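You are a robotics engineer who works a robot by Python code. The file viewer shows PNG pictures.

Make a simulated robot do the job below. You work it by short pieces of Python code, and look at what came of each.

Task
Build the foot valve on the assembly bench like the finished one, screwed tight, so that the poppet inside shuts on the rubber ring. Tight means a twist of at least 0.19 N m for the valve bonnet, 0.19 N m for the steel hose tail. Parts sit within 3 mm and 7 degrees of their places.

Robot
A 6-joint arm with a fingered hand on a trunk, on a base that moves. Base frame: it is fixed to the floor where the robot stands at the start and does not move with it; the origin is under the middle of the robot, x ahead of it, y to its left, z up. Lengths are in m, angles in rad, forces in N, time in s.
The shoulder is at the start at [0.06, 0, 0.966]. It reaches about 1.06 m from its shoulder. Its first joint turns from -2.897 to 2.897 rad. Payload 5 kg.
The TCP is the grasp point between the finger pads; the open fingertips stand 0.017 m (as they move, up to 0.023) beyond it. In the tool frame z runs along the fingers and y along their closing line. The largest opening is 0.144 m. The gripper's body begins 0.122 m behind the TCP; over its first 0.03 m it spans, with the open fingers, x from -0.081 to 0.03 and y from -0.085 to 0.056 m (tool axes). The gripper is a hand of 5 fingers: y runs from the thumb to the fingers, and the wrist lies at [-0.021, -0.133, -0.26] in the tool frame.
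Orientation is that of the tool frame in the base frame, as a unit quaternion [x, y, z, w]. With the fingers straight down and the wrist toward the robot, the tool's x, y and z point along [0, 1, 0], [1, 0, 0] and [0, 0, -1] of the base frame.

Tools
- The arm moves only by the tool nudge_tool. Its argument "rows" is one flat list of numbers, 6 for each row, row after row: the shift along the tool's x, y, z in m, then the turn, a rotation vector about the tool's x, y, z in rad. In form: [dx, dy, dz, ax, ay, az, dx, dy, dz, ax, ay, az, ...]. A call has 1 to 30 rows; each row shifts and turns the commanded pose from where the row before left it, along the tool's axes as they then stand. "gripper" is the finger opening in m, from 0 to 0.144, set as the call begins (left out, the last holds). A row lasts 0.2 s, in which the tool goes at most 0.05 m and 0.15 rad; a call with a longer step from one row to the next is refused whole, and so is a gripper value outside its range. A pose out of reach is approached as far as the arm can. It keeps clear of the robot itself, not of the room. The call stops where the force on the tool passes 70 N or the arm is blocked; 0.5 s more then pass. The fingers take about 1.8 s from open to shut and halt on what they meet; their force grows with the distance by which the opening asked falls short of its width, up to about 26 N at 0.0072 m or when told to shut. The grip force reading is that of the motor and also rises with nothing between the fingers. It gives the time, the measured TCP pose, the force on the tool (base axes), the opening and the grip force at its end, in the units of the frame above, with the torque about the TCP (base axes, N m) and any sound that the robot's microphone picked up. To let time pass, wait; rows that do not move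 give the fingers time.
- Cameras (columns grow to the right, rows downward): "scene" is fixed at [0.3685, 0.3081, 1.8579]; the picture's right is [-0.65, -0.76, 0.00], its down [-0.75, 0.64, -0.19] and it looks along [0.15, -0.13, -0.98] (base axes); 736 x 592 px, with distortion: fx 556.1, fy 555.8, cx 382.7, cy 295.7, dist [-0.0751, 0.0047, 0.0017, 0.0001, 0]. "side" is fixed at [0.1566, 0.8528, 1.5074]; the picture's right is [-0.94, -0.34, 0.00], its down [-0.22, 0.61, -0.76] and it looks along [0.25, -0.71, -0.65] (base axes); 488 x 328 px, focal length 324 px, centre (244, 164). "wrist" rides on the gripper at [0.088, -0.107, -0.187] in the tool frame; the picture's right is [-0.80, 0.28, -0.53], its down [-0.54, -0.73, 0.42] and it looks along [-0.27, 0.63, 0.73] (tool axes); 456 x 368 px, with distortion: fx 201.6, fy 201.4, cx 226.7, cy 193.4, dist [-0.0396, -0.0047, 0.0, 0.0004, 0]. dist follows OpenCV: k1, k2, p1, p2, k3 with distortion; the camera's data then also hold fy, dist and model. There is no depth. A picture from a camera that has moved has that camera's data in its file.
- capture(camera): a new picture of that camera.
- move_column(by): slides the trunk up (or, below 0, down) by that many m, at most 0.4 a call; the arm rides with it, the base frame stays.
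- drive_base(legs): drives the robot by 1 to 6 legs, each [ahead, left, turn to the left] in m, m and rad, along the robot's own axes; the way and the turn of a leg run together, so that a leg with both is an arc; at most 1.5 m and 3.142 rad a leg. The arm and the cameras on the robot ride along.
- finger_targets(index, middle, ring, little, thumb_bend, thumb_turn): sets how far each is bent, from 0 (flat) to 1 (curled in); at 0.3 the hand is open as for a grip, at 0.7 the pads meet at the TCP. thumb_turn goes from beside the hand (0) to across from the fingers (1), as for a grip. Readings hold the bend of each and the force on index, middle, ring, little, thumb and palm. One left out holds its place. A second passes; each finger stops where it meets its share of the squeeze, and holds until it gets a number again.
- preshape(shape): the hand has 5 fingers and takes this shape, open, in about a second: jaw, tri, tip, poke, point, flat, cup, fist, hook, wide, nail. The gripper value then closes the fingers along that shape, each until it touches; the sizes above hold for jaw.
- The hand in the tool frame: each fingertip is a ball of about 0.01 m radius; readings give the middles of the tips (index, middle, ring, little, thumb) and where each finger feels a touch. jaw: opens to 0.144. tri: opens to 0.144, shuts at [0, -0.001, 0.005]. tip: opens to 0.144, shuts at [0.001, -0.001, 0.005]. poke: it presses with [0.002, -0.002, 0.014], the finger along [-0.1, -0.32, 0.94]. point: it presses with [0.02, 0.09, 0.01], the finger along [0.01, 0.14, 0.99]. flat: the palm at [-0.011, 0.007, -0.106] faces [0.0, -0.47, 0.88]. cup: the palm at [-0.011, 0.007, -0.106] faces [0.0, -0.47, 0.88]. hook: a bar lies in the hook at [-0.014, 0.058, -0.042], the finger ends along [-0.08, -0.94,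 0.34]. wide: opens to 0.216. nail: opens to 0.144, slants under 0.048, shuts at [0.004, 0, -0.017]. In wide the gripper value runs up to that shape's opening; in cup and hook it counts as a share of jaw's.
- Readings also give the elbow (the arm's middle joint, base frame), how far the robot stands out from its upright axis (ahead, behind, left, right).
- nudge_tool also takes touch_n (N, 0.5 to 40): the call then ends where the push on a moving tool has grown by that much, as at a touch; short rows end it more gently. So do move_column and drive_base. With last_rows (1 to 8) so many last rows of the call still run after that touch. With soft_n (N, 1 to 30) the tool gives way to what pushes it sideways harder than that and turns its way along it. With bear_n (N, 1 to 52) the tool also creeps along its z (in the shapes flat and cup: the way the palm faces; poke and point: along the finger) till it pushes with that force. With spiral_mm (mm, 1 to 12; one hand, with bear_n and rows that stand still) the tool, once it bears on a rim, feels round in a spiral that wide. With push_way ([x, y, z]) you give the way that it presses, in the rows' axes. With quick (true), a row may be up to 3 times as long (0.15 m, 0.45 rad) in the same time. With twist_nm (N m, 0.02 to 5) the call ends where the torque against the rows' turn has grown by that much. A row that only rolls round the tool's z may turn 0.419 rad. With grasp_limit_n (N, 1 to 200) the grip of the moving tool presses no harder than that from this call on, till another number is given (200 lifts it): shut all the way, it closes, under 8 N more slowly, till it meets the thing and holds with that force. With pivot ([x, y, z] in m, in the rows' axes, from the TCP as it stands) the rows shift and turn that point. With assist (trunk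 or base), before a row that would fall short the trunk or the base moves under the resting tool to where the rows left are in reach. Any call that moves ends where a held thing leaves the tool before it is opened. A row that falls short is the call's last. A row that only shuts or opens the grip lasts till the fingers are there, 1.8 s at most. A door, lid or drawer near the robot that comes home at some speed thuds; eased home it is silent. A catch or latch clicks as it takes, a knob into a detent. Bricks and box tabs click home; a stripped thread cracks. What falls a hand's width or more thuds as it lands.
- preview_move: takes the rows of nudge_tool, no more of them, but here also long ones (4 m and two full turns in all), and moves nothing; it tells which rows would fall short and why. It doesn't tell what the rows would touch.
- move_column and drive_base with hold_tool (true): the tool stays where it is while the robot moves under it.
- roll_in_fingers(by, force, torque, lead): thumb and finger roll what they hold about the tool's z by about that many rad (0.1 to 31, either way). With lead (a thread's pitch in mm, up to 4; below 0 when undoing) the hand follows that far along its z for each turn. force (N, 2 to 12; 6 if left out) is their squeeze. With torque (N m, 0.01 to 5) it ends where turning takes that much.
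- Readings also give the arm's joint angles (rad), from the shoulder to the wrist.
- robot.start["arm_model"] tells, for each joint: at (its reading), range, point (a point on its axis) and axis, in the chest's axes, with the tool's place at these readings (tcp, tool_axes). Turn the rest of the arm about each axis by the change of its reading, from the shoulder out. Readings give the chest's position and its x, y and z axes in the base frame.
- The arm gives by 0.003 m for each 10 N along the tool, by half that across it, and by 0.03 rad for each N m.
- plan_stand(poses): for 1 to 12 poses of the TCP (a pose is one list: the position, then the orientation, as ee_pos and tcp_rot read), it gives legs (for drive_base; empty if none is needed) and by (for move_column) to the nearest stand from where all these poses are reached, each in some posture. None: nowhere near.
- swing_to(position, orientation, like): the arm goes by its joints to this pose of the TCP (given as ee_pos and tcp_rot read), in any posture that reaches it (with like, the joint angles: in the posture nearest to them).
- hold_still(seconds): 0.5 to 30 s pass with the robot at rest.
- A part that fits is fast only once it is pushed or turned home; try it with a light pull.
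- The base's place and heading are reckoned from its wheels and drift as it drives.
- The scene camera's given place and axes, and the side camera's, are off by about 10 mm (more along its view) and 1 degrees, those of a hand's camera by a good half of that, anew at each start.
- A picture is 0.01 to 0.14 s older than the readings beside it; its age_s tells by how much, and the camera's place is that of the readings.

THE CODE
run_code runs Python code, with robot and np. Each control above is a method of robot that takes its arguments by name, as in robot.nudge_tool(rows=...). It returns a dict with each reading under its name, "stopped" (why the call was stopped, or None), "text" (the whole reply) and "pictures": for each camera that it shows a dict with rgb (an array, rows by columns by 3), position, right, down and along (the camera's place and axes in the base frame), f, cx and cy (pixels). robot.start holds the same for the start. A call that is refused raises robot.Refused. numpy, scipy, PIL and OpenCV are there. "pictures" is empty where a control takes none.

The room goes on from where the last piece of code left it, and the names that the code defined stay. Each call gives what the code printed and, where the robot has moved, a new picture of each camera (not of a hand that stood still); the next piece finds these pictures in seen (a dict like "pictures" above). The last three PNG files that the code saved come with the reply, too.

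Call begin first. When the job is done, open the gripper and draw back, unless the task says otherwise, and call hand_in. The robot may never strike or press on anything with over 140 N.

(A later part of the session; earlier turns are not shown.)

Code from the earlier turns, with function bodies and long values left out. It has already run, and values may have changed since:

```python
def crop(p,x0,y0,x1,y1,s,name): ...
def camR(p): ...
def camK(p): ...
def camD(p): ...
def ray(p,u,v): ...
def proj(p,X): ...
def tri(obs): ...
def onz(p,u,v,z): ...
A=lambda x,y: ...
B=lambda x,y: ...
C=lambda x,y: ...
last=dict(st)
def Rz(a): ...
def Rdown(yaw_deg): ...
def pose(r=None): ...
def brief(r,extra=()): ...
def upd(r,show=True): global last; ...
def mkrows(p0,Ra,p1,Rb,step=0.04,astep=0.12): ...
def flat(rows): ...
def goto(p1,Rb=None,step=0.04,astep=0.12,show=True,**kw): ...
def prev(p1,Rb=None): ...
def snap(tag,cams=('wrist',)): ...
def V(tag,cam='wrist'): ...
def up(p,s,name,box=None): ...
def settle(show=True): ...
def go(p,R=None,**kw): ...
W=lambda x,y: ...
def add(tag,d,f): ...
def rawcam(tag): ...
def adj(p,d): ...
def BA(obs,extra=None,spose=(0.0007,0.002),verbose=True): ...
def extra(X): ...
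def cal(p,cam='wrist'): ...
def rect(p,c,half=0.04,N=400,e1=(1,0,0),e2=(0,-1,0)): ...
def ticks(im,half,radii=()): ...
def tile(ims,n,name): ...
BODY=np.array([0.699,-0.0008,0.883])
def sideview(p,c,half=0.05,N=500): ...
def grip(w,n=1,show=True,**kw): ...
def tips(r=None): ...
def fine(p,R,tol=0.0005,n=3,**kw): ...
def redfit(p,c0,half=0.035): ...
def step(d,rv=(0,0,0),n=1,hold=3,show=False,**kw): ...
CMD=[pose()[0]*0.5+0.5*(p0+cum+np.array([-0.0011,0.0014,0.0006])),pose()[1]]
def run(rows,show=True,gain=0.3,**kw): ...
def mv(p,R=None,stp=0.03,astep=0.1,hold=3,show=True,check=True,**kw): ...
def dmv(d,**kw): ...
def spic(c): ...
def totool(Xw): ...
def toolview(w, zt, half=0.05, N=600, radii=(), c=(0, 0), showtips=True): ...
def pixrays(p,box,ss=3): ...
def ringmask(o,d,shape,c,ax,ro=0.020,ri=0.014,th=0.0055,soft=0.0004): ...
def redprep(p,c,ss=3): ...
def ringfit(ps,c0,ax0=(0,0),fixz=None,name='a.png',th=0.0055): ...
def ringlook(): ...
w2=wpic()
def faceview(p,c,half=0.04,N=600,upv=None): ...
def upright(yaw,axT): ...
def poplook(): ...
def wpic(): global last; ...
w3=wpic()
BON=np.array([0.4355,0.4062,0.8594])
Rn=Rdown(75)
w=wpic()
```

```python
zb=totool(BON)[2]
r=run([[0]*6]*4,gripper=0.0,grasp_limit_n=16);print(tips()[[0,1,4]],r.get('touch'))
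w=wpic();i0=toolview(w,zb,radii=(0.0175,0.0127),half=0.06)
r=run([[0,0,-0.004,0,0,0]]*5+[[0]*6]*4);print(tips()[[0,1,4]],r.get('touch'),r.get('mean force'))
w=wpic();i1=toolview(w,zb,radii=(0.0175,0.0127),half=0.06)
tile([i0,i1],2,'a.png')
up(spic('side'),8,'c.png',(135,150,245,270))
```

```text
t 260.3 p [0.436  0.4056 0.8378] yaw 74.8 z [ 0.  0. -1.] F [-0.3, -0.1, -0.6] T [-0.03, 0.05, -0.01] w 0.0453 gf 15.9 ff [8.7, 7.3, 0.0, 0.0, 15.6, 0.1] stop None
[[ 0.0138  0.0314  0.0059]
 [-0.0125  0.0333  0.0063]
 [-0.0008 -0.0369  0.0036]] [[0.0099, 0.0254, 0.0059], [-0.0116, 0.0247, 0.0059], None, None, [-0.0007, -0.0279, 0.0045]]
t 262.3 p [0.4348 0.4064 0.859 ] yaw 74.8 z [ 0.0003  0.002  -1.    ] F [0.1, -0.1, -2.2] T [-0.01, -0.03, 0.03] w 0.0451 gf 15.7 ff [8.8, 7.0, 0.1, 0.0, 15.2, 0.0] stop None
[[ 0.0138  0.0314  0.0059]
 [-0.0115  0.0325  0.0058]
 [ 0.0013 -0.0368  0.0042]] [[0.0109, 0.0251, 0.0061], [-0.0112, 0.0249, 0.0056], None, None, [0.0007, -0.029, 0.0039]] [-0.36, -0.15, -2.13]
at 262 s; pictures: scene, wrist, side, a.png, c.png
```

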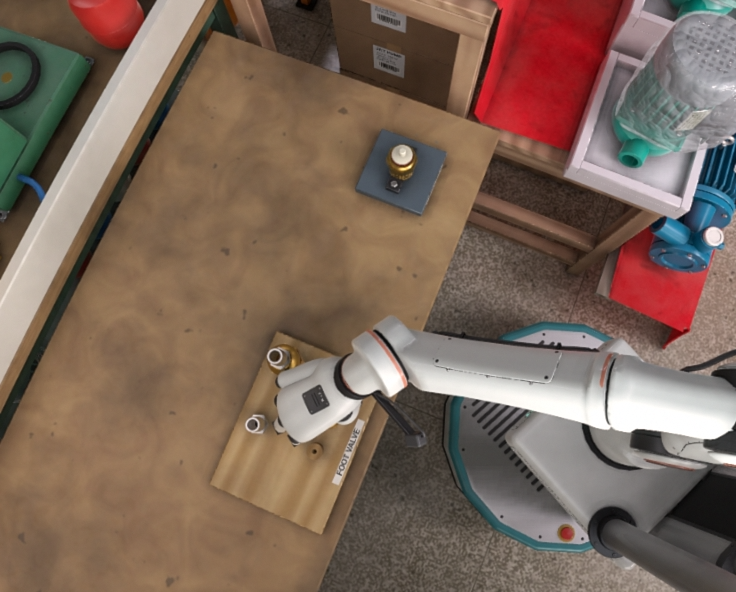

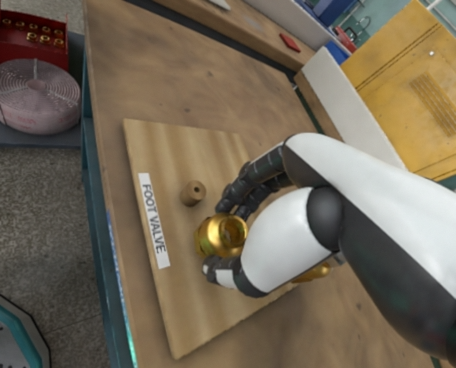

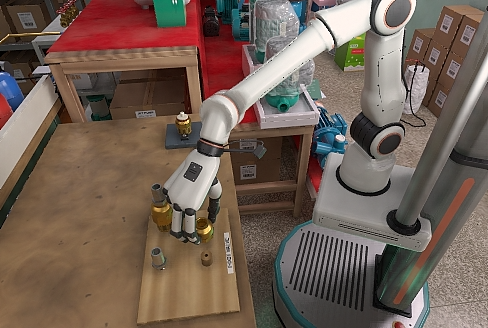

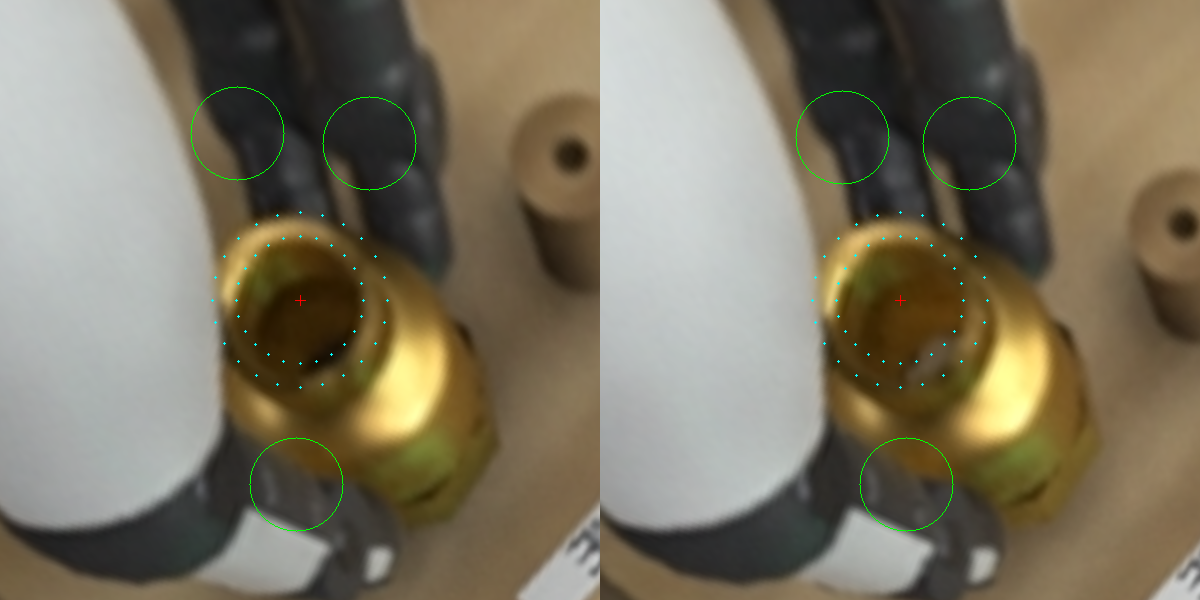

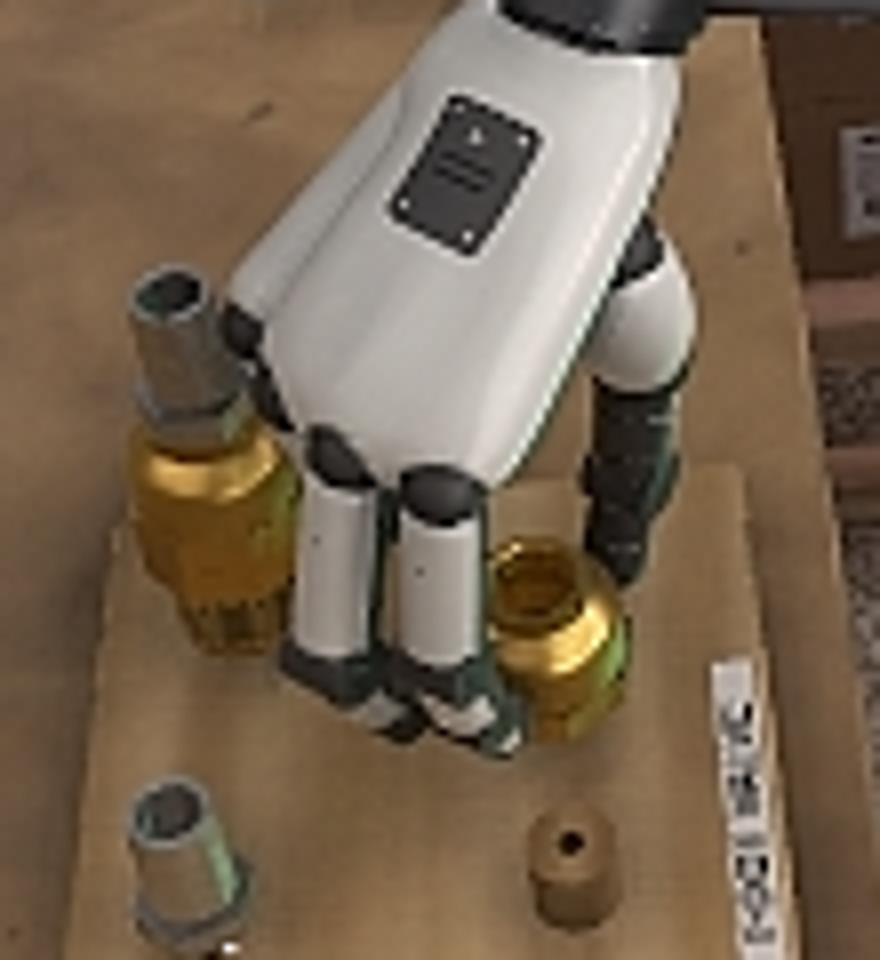

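```python
dmv([0,0,0.19],stp=0.015)
mv([0.50,0.22,1.05],Rdown(75),stp=0.025)
mv([0.699,0.0,1.02],Rdown(90),stp=0.025)
print(last['text'])
for y in(130,150,-60,-80): print(y);prev([0.699,0,0.905],Rdown(y))
```

```text
t 265.6 p [0.4357 0.4067 1.0473] yaw 74.8 z [ 0.0003  0.002  -1.    ] F [0.5, -0.1, -2.2] T [-0.01, 0.01, -0.02] w 0.045 gf 16.0 ff [8.6, 7.9, 0.0, 0.1, 15.9, 0.0] stop None
t 267.9 p [0.4988 0.2219 1.049 ] yaw 74.8 z [ 0.0003  0.002  -1.    ] F [-0.3, -0.8, -1.8] T [-0.01, 0.02, -0.01] w 0.045 gf 16.0 ff [8.5, 8.0, 0.1, 0.1, 15.8, 0.0] stop None
t 271.4 p [ 0.7001 -0.0015  1.0213] yaw 90.3 z [-0.     0.002 -1.   ] F [0.5, -0.3, -1.8] T [0.03, -0.01, 0.04] w 0.045 gf 15.9 ff [8.4, 8.1, 0.0, 0.0, 15.6, 0.1] stop None
clock: 271.4
ee_pos: [0.7001, -0.0015, 1.0213]
tcp_rot: [-0.003, 1.0, 0.001, 0.0]
contact_force: [0.5, -0.3, -1.8]
mean force: [-0.13, -0.59, -1.95]
wrist_torque: [0.03, -0.01, 0.04]
grip_width: 0.045
gripper_force: 15.9
shape: tri
bend: [0.58, 0.57, 1.0, 1.0, 0.56, 1.0]
finger forces: [8.4, 8.1, 0.0, 0.0, 15.6, 0.1]
fingertips: [[0.0138, 0.0314, 0.0059], [-0.0133, 0.0324, 0.006], [-0.0349, -0.0074, -0.0929], [-0.0515, -0.0081, -0.0993], [0.0006, -0.0355, 0.0033]]
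touch: [[0.0103, 0.0252, 0.0063], [-0.0116, 0.0247, 0.0063], -, -, [-0.0008, -0.0278, 0.0044]]
joint angles: [0.202, 0.752, 0.0, 0.705, -0.15, 2.234, -2.47]
elbow: [0.3259, -0.0519, 1.1969]
joints allow a turn about the tool's z of: [3.491, -0.175]
trunk travel left (down, up): [-0.375, 0.215]
robot x, y, heading: [0.0001, 0.0013, 0.007]
stands out: [0.788, 0.319, 0.319, 0.319]
chest position: [0.0009, 0.0001, 0.9655]
chest axes: [[1.0, -0.0001, -0.0017], [0.0001, 1.0, -0.0001], [0.0017, 0.0001, 1.0]]
stops so far: 1, the hardest at 74 N
130
would fall short: row 3, 4, 5 (row 3: joint 6 at its end (1 is at the shoulder); short by 0.006 m and 0.035 rad; the last pose is in reach with the trunk moved by 0.05 m; with assist the robot looks for a place from which the rows are in reach)
fingertips at the last pose, as now bent (base frame): [[0.669, 0.017, 0.899], [0.688, 0.035, 0.899], [0.731, 0.018, 0.998], [0.745, 0.028, 1.005], [0.723, -0.027, 0.901]]
150
would fall short: row 3, 4, 5, 6, 7 (row 3: joint 6 at its end (1 is at the shoulder); short by 0.011 m and 0.105 rad; the last pose is in reach with the trunk moved by 0.15 m; with assist the robot looks for a place from which the rows are in reach)
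fingertips at the last pose, as now bent (base frame): [[0.665, 0.006, 0.899], [0.677, 0.029, 0.899], [0.723, 0.028, 0.998], [0.733, 0.042, 1.005], [0.731, -0.017, 0.901]]
-60
every row is in reach
fingertips at the last pose, as now bent (base frame): [[0.727, -0.02, 0.898], [0.705, -0.034, 0.898], [0.665, -0.01, 0.997], [0.65, -0.018, 1.004], [0.682, 0.032, 0.9]]
-80
every row is in reach
fingertips at the last pose, as now bent (base frame): [[0.718, -0.028, 0.899], [0.692, -0.034, 0.899], [0.664, 0.002, 0.998], [0.647, 0.0, 1.005], [0.693, 0.036, 0.901]]
at 271 s; pictures: scene, wrist, side
```

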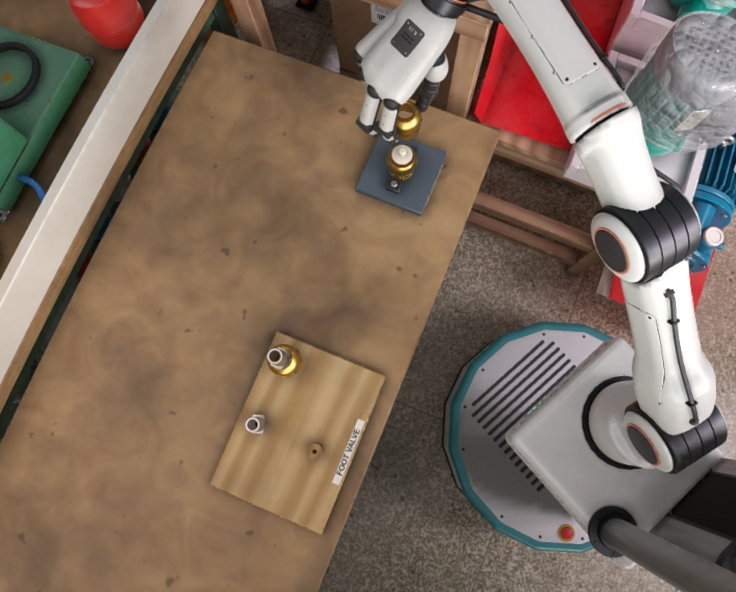

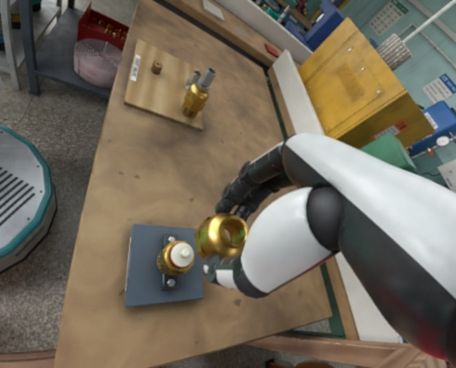

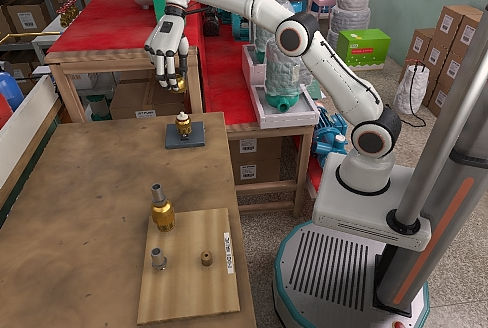

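```python
bonT=np.array([0.0003,-0.0019,0.0]);Rb=Rdown(80)
mv(np.r_[BODY[:2],0.945]-Rb@bonT,Rb,stp=0.01)
def bonlook():
    w=wpic();q,Q=pose();sc=spic('scene');pc=q+Q@(bonT+[0,0,-0.0205]);print('bonnet top',pc)
    tile([ticks(rect(w,pc,0.05,600),0.05,(0.0175,0.0127)),ticks(rect(w,BODY+[0,0,0.0075],0.05,600),0.05,(0.0195,)),ticks(rect(sc,pc,0.05,600),0.05,(0.0175,0.0127)),faceview(spic('side'),BODY+[0,0,0.015],0.05,600,(0,0,1))],2,'a.png')
bonlook()
```

```text
t 273.7 p [0.6998 0.0023 0.9455] yaw 80.4 z [-0.0061 -0.0015 -1.    ] F [-0.2, -0.6, -1.5] T [0.0, -0.05, 0.02] w 0.045 gf 16.1 ff [8.2, 8.1, 0.0, 0.0, 15.6, 0.0] stop None
bonnet top [0.6993 0.0017 0.967 ]
view dir in tool [-0.5768 -0.6353  0.5135] right [ 0.742  -0.6704  0.0041]
at 274 s; pictures: scene, wrist, side, a.png
```

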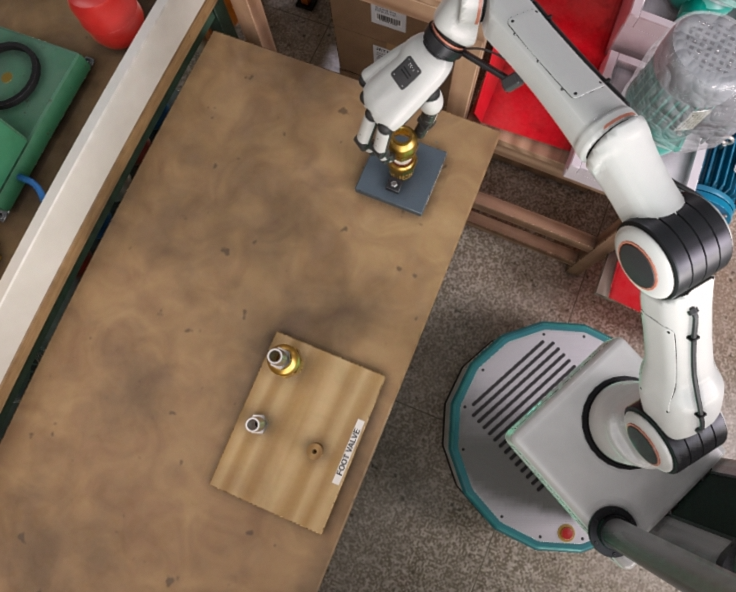

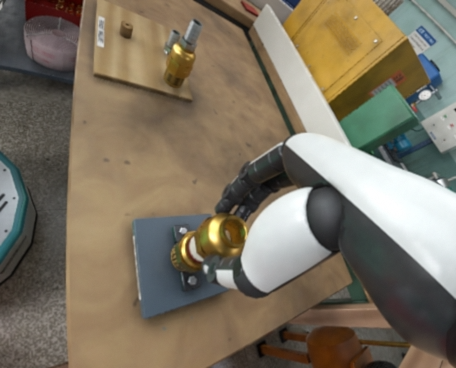

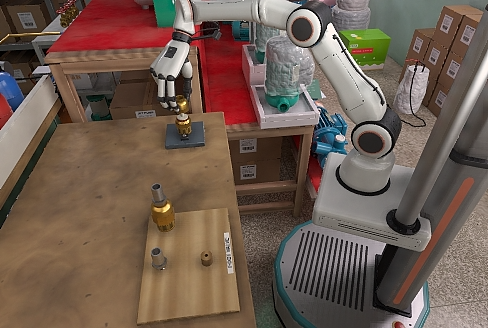

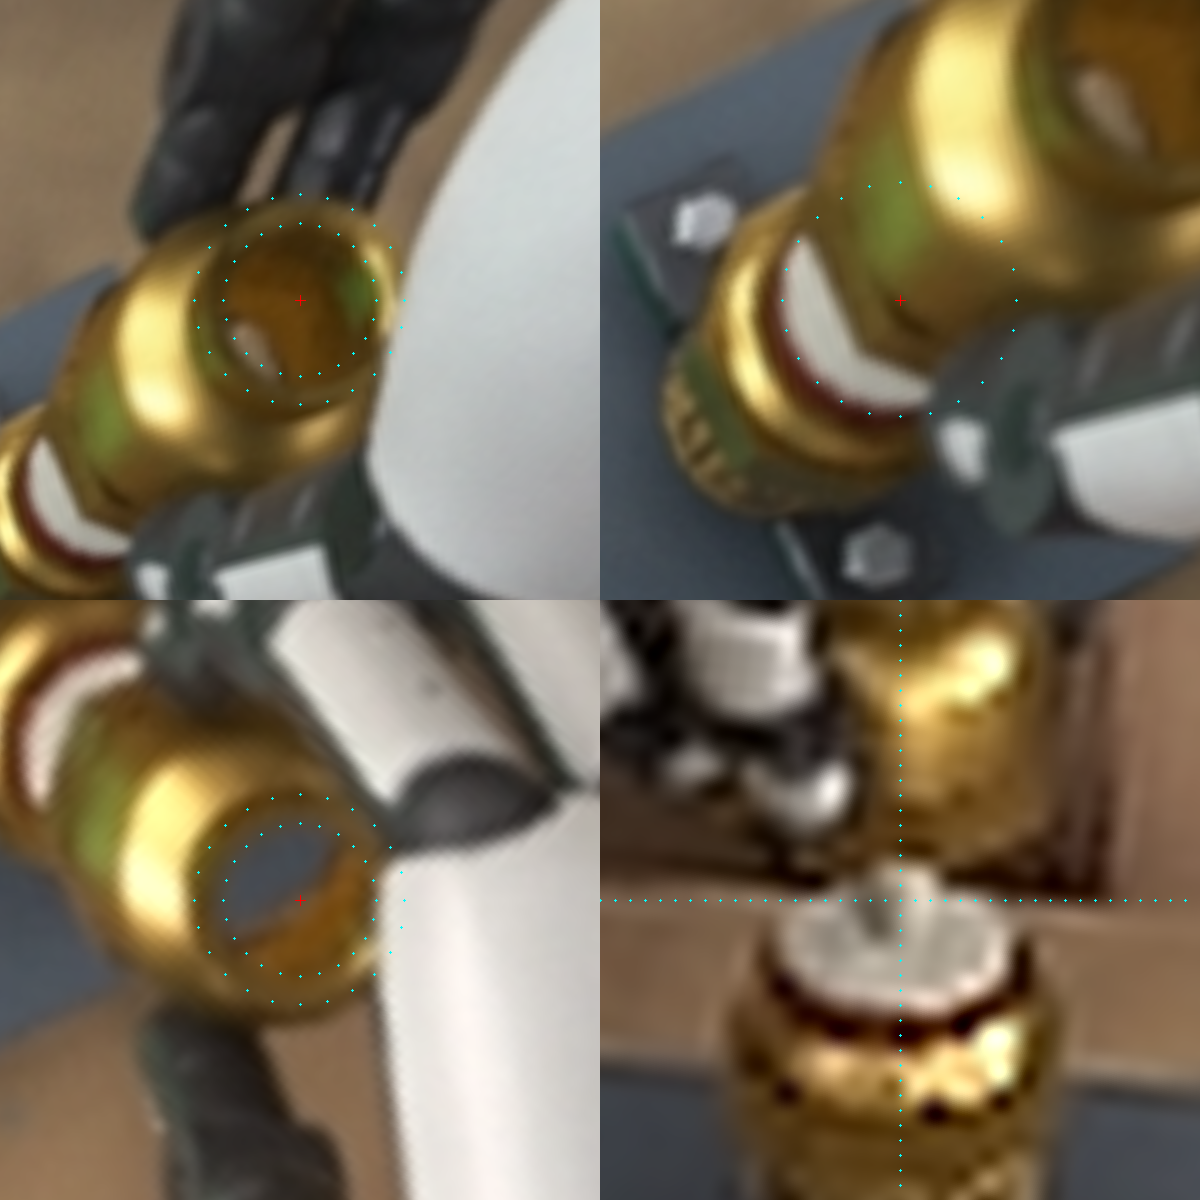

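```python
dmv([0.0004,-0.0004,-0.025],stp=0.003,touch_n=2.5)
bonlook()
import shutil;shutil.copy('a.png','b.png')
r=dmv([0,0,-0.022],stp=0.001,touch_n=3.5,check=False,hold=0)
print(r['text'])
bonlook()
```

```text
t 276.3 p [ 0.6993 -0.0001  0.9187] yaw 80.4 z [-0.0043 -0.0037 -1.    ] F [0.0, -0.3, -2.4] T [0.0, 0.0, -0.01] w 0.045 gf 16.0 ff [8.3, 8.3, 0.0, 0.1, 15.6, 0.1] stop None
bonnet top [0.7005 0.001  0.9406]
view dir in tool [-0.5751 -0.6363  0.5142] right [ 0.743  -0.6693  0.0027]
t 280.3 p [0.7003 0.0009 0.9058] yaw 80.1 z [-0.0081 -0.0013 -1.    ] F [-3.4, -1.0, -1.4] T [0.01, 0.06, 0.02] w 0.0454 gf 15.7 ff [9.1, 7.3, 0.1, 0.0, 16.6, 0.0] stop stopped in row 18: the force on the tool changed by as much as was asked; the commanded pose now lies on the row's line, as far along as the tool got
clock: 280.3
ee_pos: [0.7003, 0.0009, 0.9058]
tcp_rot: [0.086, 0.996, -0.001, -0.004]
contact_force: [-3.4, -1.0, -1.4]
wrist_torque: [0.01, 0.06, 0.02]
grip_width: 0.0454
gripper_force: 15.7
shape: tri
bend: [0.58, 0.58, 1.0, 1.0, 0.56, 1.0]
finger forces: [9.1, 7.3, 0.1, 0.0, 16.6, 0.0]
fingertips: [[0.0138, 0.0314, 0.0059], [-0.0135, 0.0312, 0.0063], [-0.0349, -0.0074, -0.0929], [-0.0515, -0.0081, -0.0993], [0.0003, -0.0369, 0.004]]
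touch: [[0.0098, 0.0253, 0.006], [-0.0114, 0.0247, 0.0062], -, -, [-0.0003, -0.0285, 0.0039]]
joint angles: [0.206, 0.649, 0.0, 1.155, 0.14, 1.691, -2.251]
elbow: [0.298, -0.0501, 1.2221]
joints allow a turn about the tool's z of: [1.222, -0.524]
trunk travel left (down, up): [-0.375, 0.215]
robot x, y, heading: [-0.0, 0.0013, 0.007]
stands out: [0.794, 0.319, 0.319, 0.319]
chest position: [0.0006, 0.0001, 0.9655]
chest axes: [[1.0, 0.0, -0.0014], [0.0, 1.0, -0.0001], [0.0014, 0.0001, 1.0]]
stops so far: 1, the hardest at 74 N
stopped in row 18: the force on the tool changed by as much as was asked; the commanded pose now lies on the row's line, as far along as the tool got
bonnet top [ 0.7003 -0.0005  0.9251]
view dir in tool [-0.5779 -0.6352  0.5123] right [ 0.7421 -0.6703  0.006 ]
at 280 s; pictures: scene, wrist, side, b.png, a.png
```

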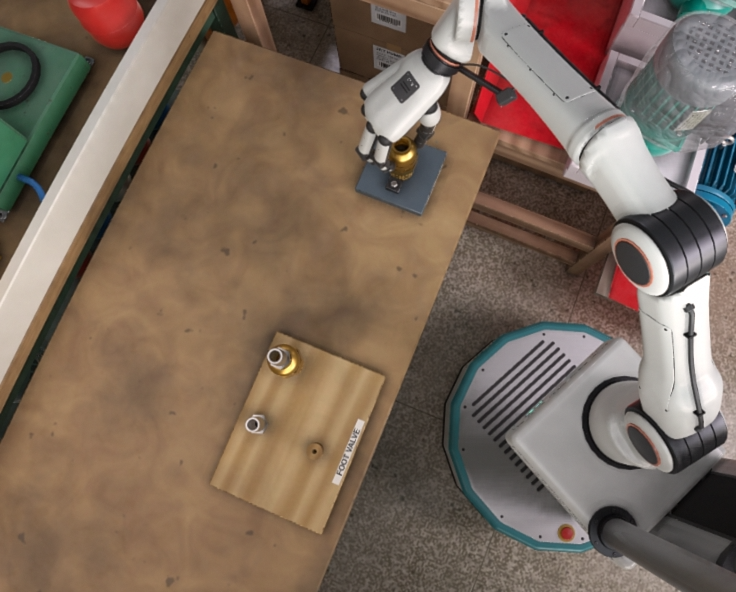

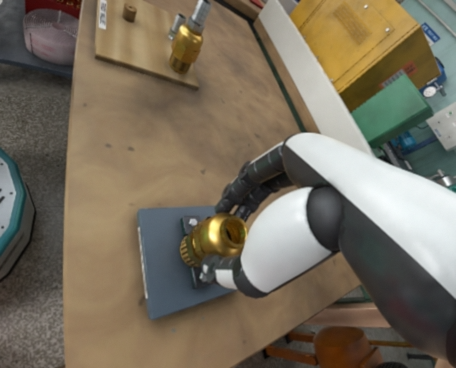

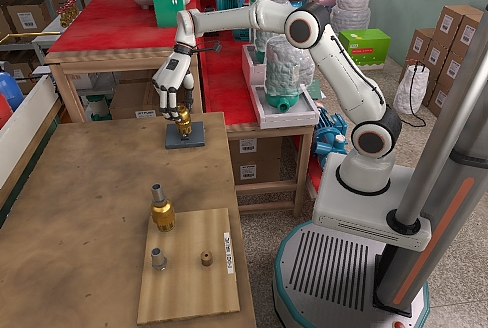

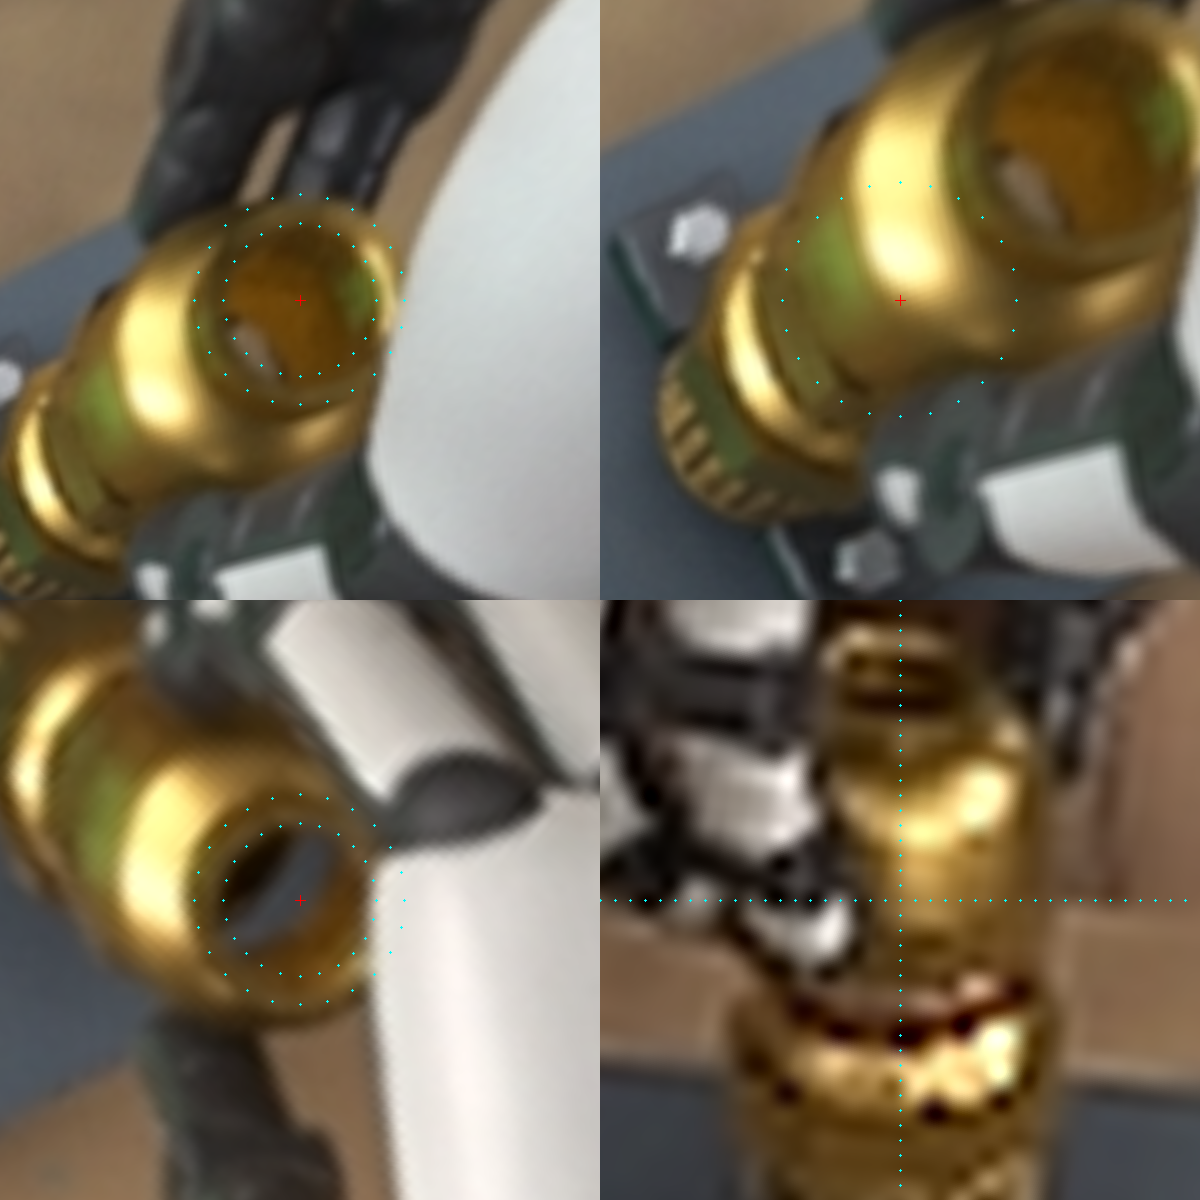

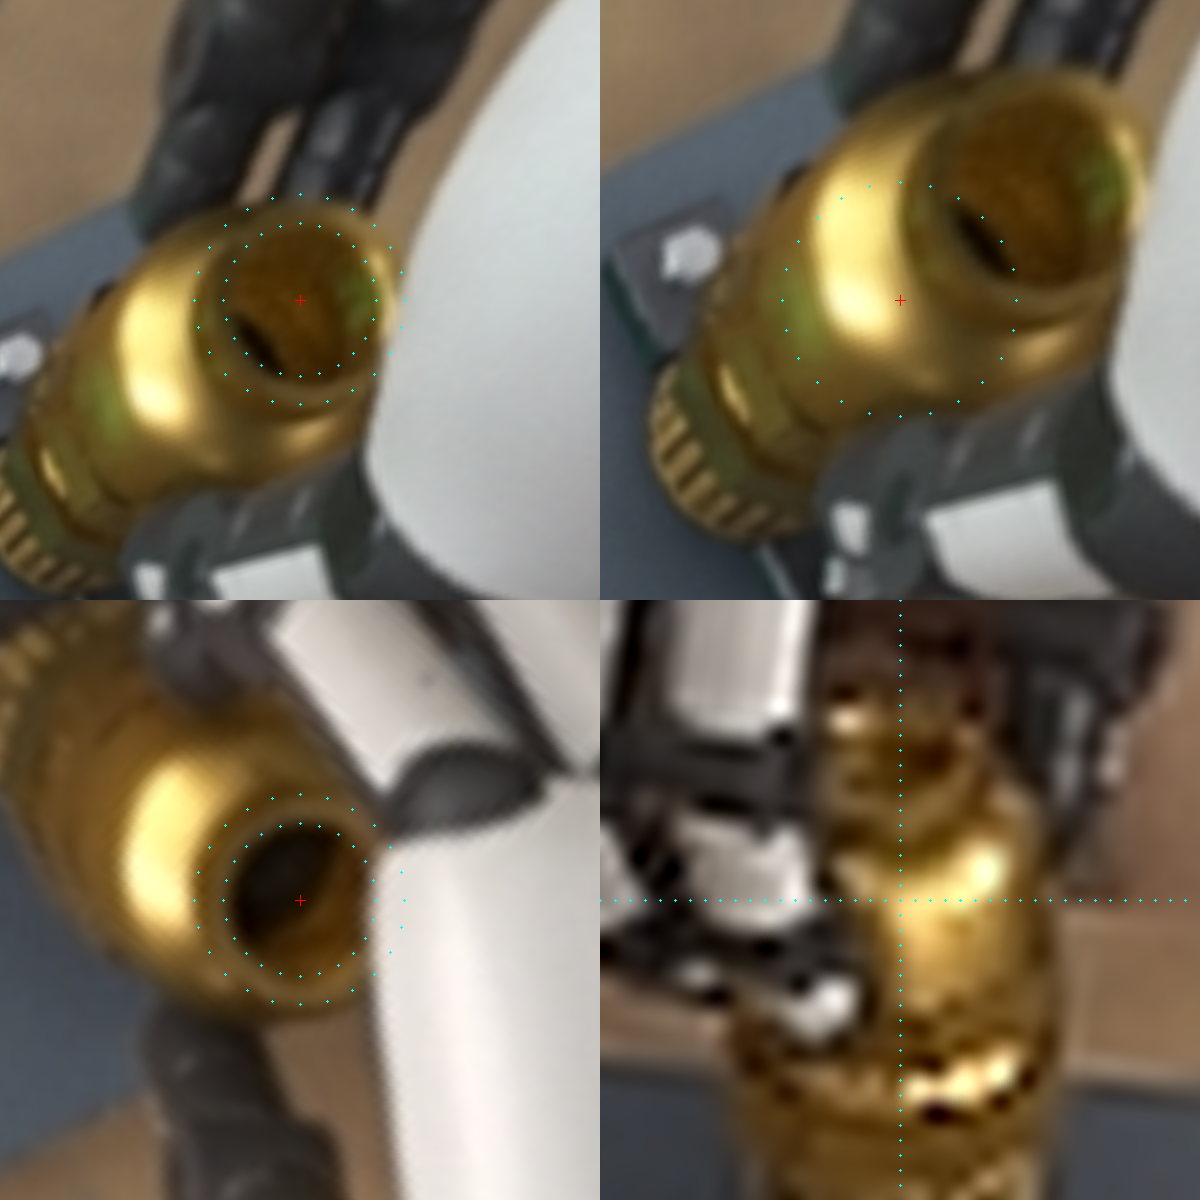

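```python
dmv([-0.0009,-0.0003,0],check=False)
r=run([[0]*6]*8,bear_n=4)
print(r['text'])
bonlook()
```

```text
t 281.2 p [0.7001 0.0009 0.9059] yaw 80.1 z [-0.0081 -0.0013 -1.    ] F [-4.1, -0.8, -1.3] T [0.01, 0.03, 0.01] w 0.0454 gf 16.1 ff [9.1, 7.8, 0.0, 0.1, 17.0, 0.0] stop None
t 283.0 p [0.699  0.0002 0.9034] yaw 80.1 z [-0.006   0.0005 -1.    ] F [-6.1, -0.5, 3.0] T [0.04, -0.03, 0.0] w 0.0456 gf 16.6 ff [8.5, 8.1, 0.0, 0.0, 17.6, 0.1] stop None
clock: 283.0
ee_pos: [0.699, 0.0002, 0.9034]
tcp_rot: [0.086, 0.996, 0.0, -0.003]
contact_force: [-6.1, -0.5, 3.0]
mean force: [-5.4, -0.7, 0.85]
wrist_torque: [0.04, -0.03, 0.0]
grip_width: 0.0456
gripper_force: 16.6
shape: tri
bend: [0.58, 0.58, 1.0, 1.0, 0.56, 1.0]
finger forces: [8.5, 8.1, 0.0, 0.0, 17.6, 0.1]
fingertips: [[0.0138, 0.0314, 0.0059], [-0.0126, 0.032, 0.0053], [-0.0349, -0.0074, -0.0929], [-0.0515, -0.0081, -0.0993], [0.0003, -0.0369, 0.004]]
touch: [[0.0106, 0.0255, 0.0061], [-0.0106, 0.0252, 0.0051], -, -, [-0.0013, -0.029, 0.004]]
joint angles: [0.206, 0.646, 0.0, 1.164, 0.143, 1.684, -2.253]
elbow: [0.2975, -0.0526, 1.2263]
joints allow a turn about the tool's z of: [1.222, -0.524]
trunk travel left (down, up): [-0.375, 0.215]
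robot x, y, heading: [0.0001, 0.0013, 0.007]
stands out: [0.793, 0.319, 0.319, 0.319]
chest position: [-0.0004, -0.0002, 0.9659]
chest axes: [[1.0, 0.0, -0.001], [0.0, 1.0, -0.0001], [0.001, 0.0001, 1.0]]
stops so far: 1, the hardest at 74 N
bonnet top [0.698  0.0004 0.9253]
view dir in tool [-0.5785 -0.6353  0.5115] right [ 0.7412 -0.6712  0.0046]
at 283 s; pictures: scene, wrist, side, a.png
```

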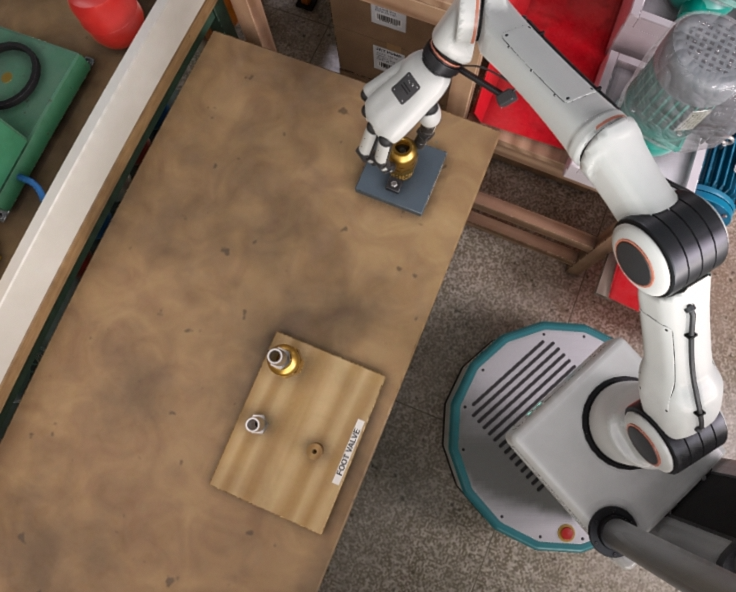

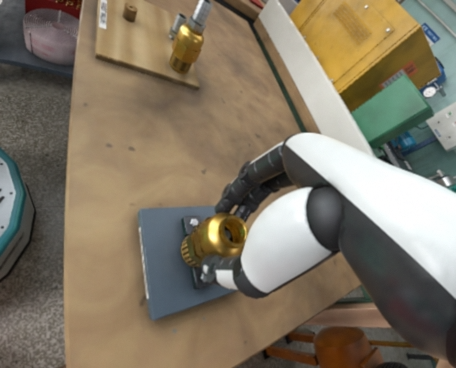

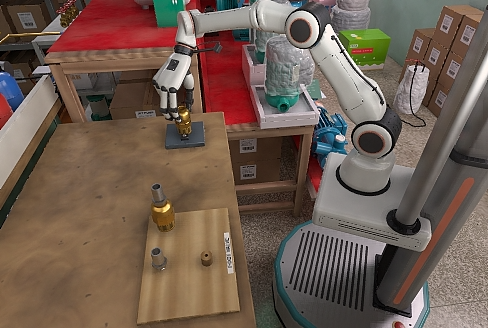

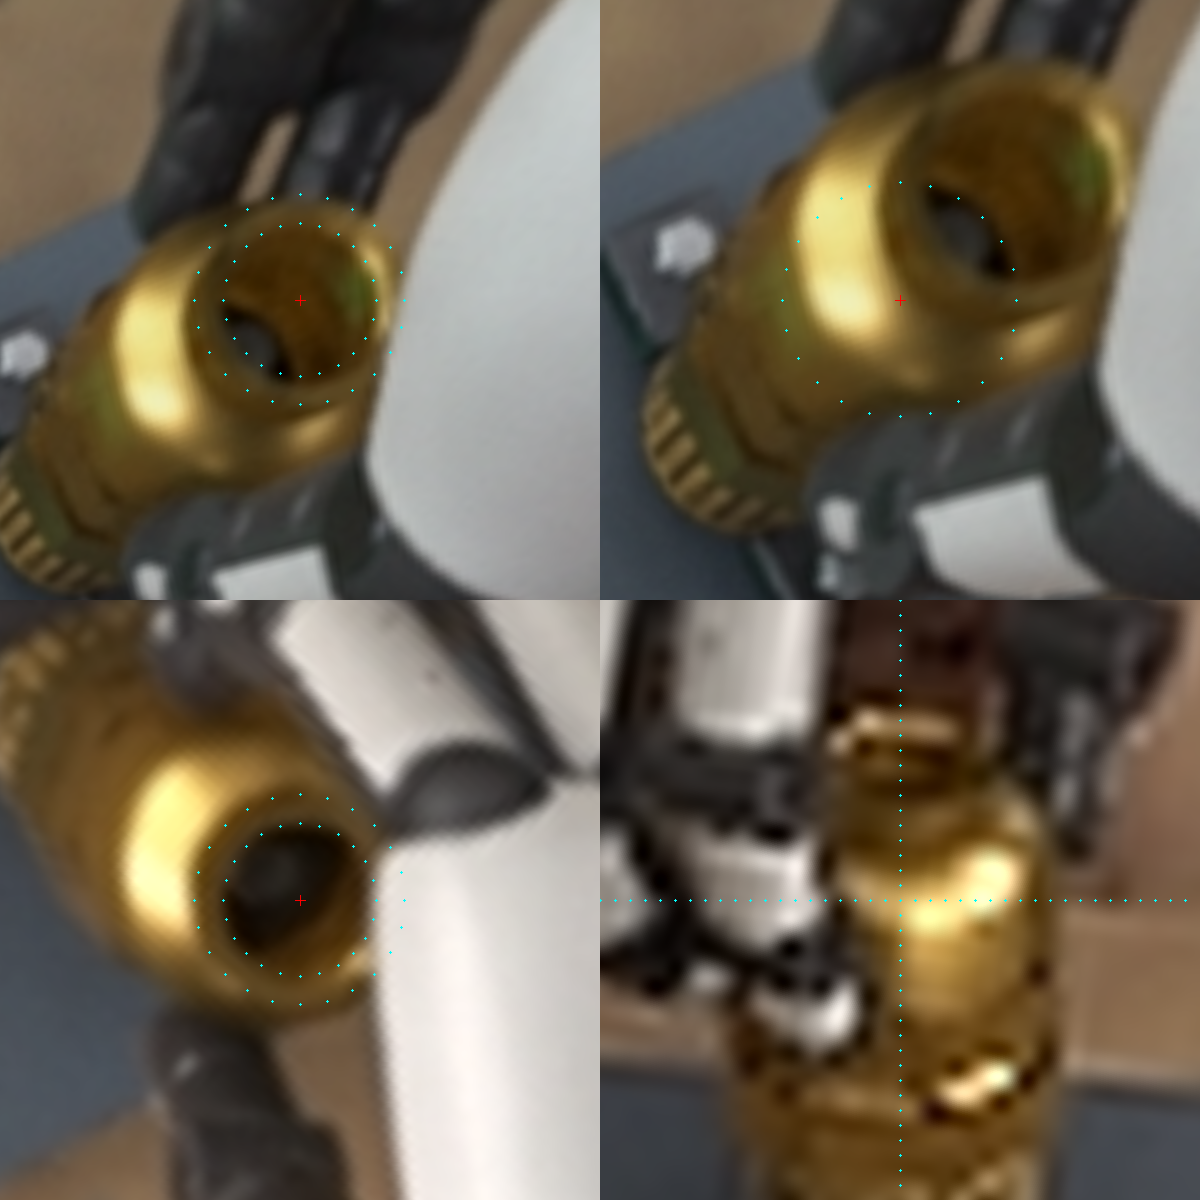

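```python
def meanF(n=4):
    r=run([[0]*6]*n,show=False);return np.array(r['mean force'])
def relax(tol=1.8,n=5,k=0.00022):
    for i in range(n):
        F=meanF()
        if np.linalg.norm(F[:2])<tol: break
        d=np.r_[np.clip(F[:2]*k,-0.0015,0.0015),0];run([list(CMD[1].T@d)+[0,0,0]],show=False,gain=0)
    print('relaxed',i,F);return F
relax();brief(last)
log=[]
def yaw_now(): R=pose()[1];return np.degrees(np.arctan2(R[1,1],R[0,1]))
def turn(deg,piv,per=0.08,bear=4,twist=0.12,**kw):
    n=int(np.ceil(abs(np.radians(deg))/per));rows=[[0,0,0,0,0,np.radians(deg)/n]]*n
    if bear: kw['bear_n']=bear
    r=run(rows,pivot=[float(v) for v in piv],twist_nm=twist,**kw);log.append((r['clock'],yaw_now(),r['ee_pos'][2],r['wrist_torque'][2]));return r
r=turn(30,bonT);print(r['text'])
```

```text
relaxed 2 [-1.07 -0.14  2.08]
t 286.5 p [0.6981 0.0008 0.9029] yaw 80.1 z [-0.004   0.0003 -1.    ] F [-0.7, -0.2, 1.9] T [0.07, -0.06, -0.04] w 0.0456 gf 16.1 ff [7.9, 8.5, 0.0, 0.1, 16.2, 0.0] stop None
t 288.3 p [0.6989 0.001  0.9033] yaw 50.1 z [-0.0038  0.0014 -1.    ] F [-2.5, 0.4, 2.1] T [0.05, -0.05, 0.05] w 0.0455 gf 15.8 ff [7.9, 7.3, 0.1, 0.0, 16.0, 0.1] stop None
clock: 288.3
ee_pos: [0.6989, 0.001, 0.9033]
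tcp_rot: [0.341, 0.94, 0.0, -0.002]
contact_force: [-2.5, 0.4, 2.1]
wrist_torque: [0.05, -0.05, 0.05]
grip_width: 0.0455
gripper_force: 15.8
shape: tri
bend: [0.58, 0.57, 1.0, 1.0, 0.56, 1.0]
finger forces: [7.9, 7.3, 0.1, 0.0, 16.0, 0.1]
fingertips: [[0.0138, 0.0314, 0.0059], [-0.0133, 0.0333, 0.0072], [-0.0349, -0.0074, -0.0929], [-0.0515, -0.0081, -0.0993], [-0.0001, -0.0358, 0.0041]]
touch: [[0.0107, 0.0259, 0.0058], [-0.0106, 0.0253, 0.0068], -, -, [-0.001, -0.0281, 0.0046]]
joint angles: [0.201, 0.431, 0.0, 1.494, 0.365, 1.169, -1.714]
elbow: [0.2395, -0.0365, 1.2683]
joints allow a turn about the tool's z of: [0.698, -1.047]
trunk travel left (down, up): [-0.375, 0.215]
robot x, y, heading: [0.0001, 0.0013, 0.007]
stands out: [0.789, 0.319, 0.319, 0.319]
chest position: [-0.0003, 0.0001, 0.9658]
chest axes: [[1.0, 0.0001, -0.001], [-0.0001, 1.0, -0.0004], [0.001, 0.0004, 1.0]]
stops so far: 1, the hardest at 74 N
at 288 s; pictures: scene, wrist, side
```

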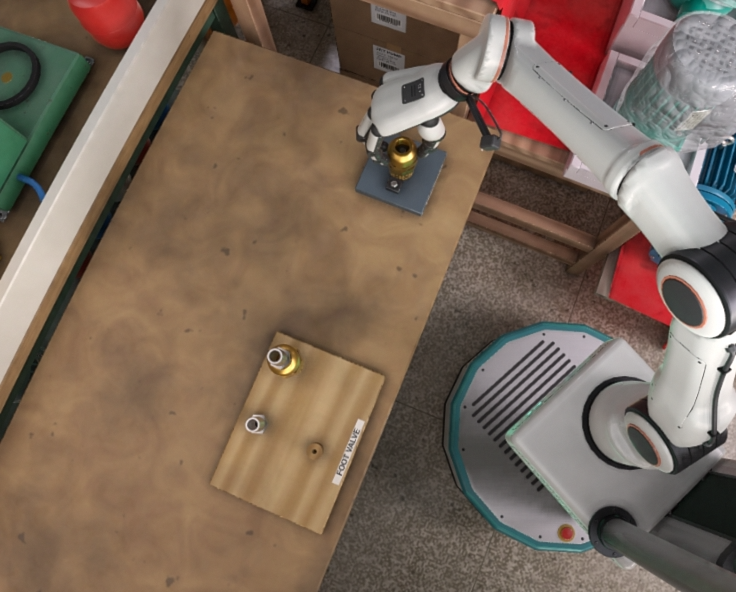

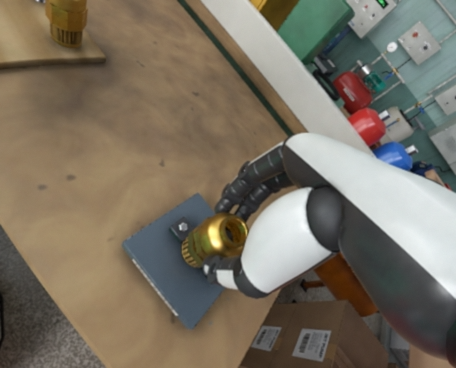

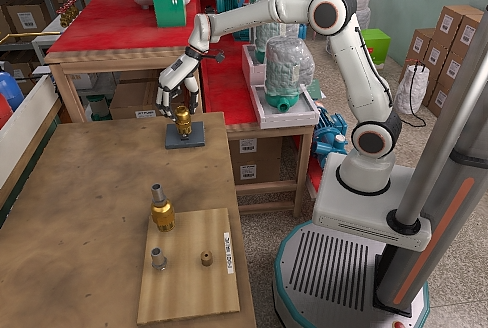

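```python
for i in range(4):
    r=turn(30,bonT)
    if r['stopped']: break
    if np.linalg.norm(r['contact_force'][:2])>4: relax()
print(last['text'])
```

```text
t 290.1 p [0.6995 0.0003 0.9037] yaw 20.2 z [-0.001   0.0056 -1.    ] F [-3.5, 2.5, 1.4] T [0.06, -0.1, 0.02] w 0.0452 gf 16.3 ff [9.1, 7.3, 0.0, 0.0, 16.4, 0.1] stop None
relaxed 2 [0.19 1.18 2.19]
t 295.4 p [0.6996 0.0005 0.9037] yaw -10.1 z [ 0.0033  0.0054 -1.    ] F [1.7, 4.7, 0.0] T [0.0, -0.14, 0.03] w 0.0446 gf 15.6 ff [9.8, 8.6, 0.1, 0.0, 15.3, 0.0] stop None
relaxed 2 [0.53 1.18 1.78]
t 300.6 p [0.7019 0.0007 0.9024] yaw -39.9 z [ 0.008  -0.0029 -1.    ] F [2.2, -1.1, 2.7] T [-0.08, 0.0, 0.03] w 0.0459 gf 15.5 ff [9.5, 8.6, 0.0, 0.1, 15.5, 0.0] stop None
t 302.3 p [ 0.7004 -0.0012  0.9032] yaw -70.0 z [ 0.0059  0.001  -1.    ] F [4.4, 2.2, 2.2] T [-0.08, -0.06, 0.01] w 0.046 gf 16.7 ff [9.9, 7.1, 0.0, 0.0, 16.1, 0.0] stop None
relaxed 2 [-0.57 -0.21  4.02]
clock: 306.0
ee_pos: [0.701, -0.0001, 0.9025]
tcp_rot: [0.985, 0.172, 0.002, 0.001]
contact_force: [-0.1, -0.7, 4.1]
mean force: [-0.57, -0.21, 4.02]
wrist_torque: [0.06, 0.01, -0.04]
grip_width: 0.0457
gripper_force: 16.0
shape: tri
bend: [0.58, 0.57, 1.0, 1.0, 0.56, 1.0]
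finger forces: [9.5, 8.9, 0.0, 0.0, 16.5, 0.1]
fingertips: [[0.0118, 0.0325, 0.0058], [-0.0121, 0.033, 0.0067], [-0.0349, -0.0074, -0.0929], [-0.0515, -0.0081, -0.0993], [-0.0008, -0.0352, 0.0038]]
touch: [[0.0101, 0.0249, 0.0054], [-0.0104, 0.0263, 0.0065], -, -, [-0.0018, -0.0278, 0.0042]]
joint angles: [-0.202, 0.445, 0.0, 1.478, -1.101, 1.424, 1.276]
elbow: [0.2433, 0.035, 1.2691]
joints allow a turn about the tool's z of: [1.047, -1.047]
trunk travel left (down, up): [-0.375, 0.215]
robot x, y, heading: [0.0001, 0.0013, 0.007]
stands out: [0.759, 0.319, 0.319, 0.319]
chest position: [0.0017, 0.0004, 0.9648]
chest axes: [[1.0, 0.0, -0.0011], [0.0, 1.0, -0.0006], [0.0011, 0.0006, 1.0]]
stops so far: 1, the hardest at 74 N
at 306 s; pictures: scene, wrist, side
```

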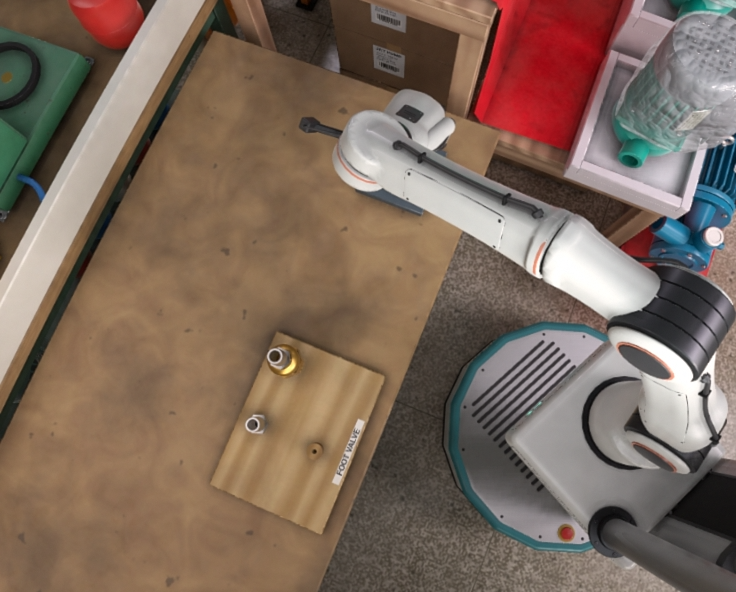

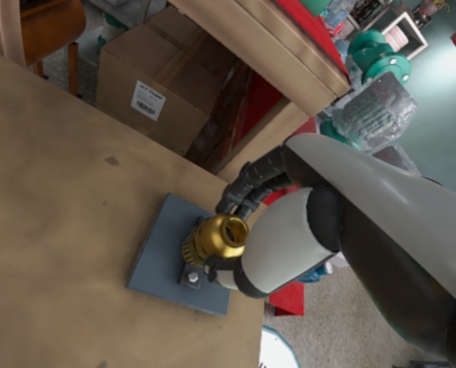

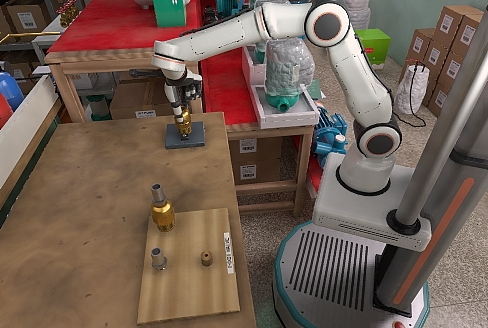

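```python
def release(wd):
    F=meanF(3);dz=np.clip((F[2]-0.0)*0.0003,-0.002,0.003)
    if abs(dz)>0.0004: run([list(CMD[1].T@[0,0,dz])+[0,0,0]]+[[0]*6]*2,show=False,gain=0)
    return run([[0]*6]*2,gripper=wd,show=False)
def back(yaw,piv,z,axis=None):
    axis=BODY[:2] if axis is None else axis
    R=Rdown(yaw);return mv(np.r_[axis,z]-R@np.r_[piv[:2],0],R,astep=0.13)
release(0.072)
back(80,bonT,0.902)
bonlook()
```

```text
t 314.7 p [0.6984 0.0008 0.8997] yaw 79.9 z [-0.0063 -0.0035 -1.    ] F [-0.9, 1.1, -0.4] T [0.0, 0.02, 0.0] w 0.0721 gf 0.0 ff [0.0, 0.0, 0.0, 0.0, 0.0, 0.0] stop None
bonnet top [0.6968 0.0001 0.9221]
view dir in tool [-0.5808 -0.6317  0.5134] right [ 0.7379 -0.6749  0.0044]
at 315 s; pictures: scene, wrist, side, a.png
```

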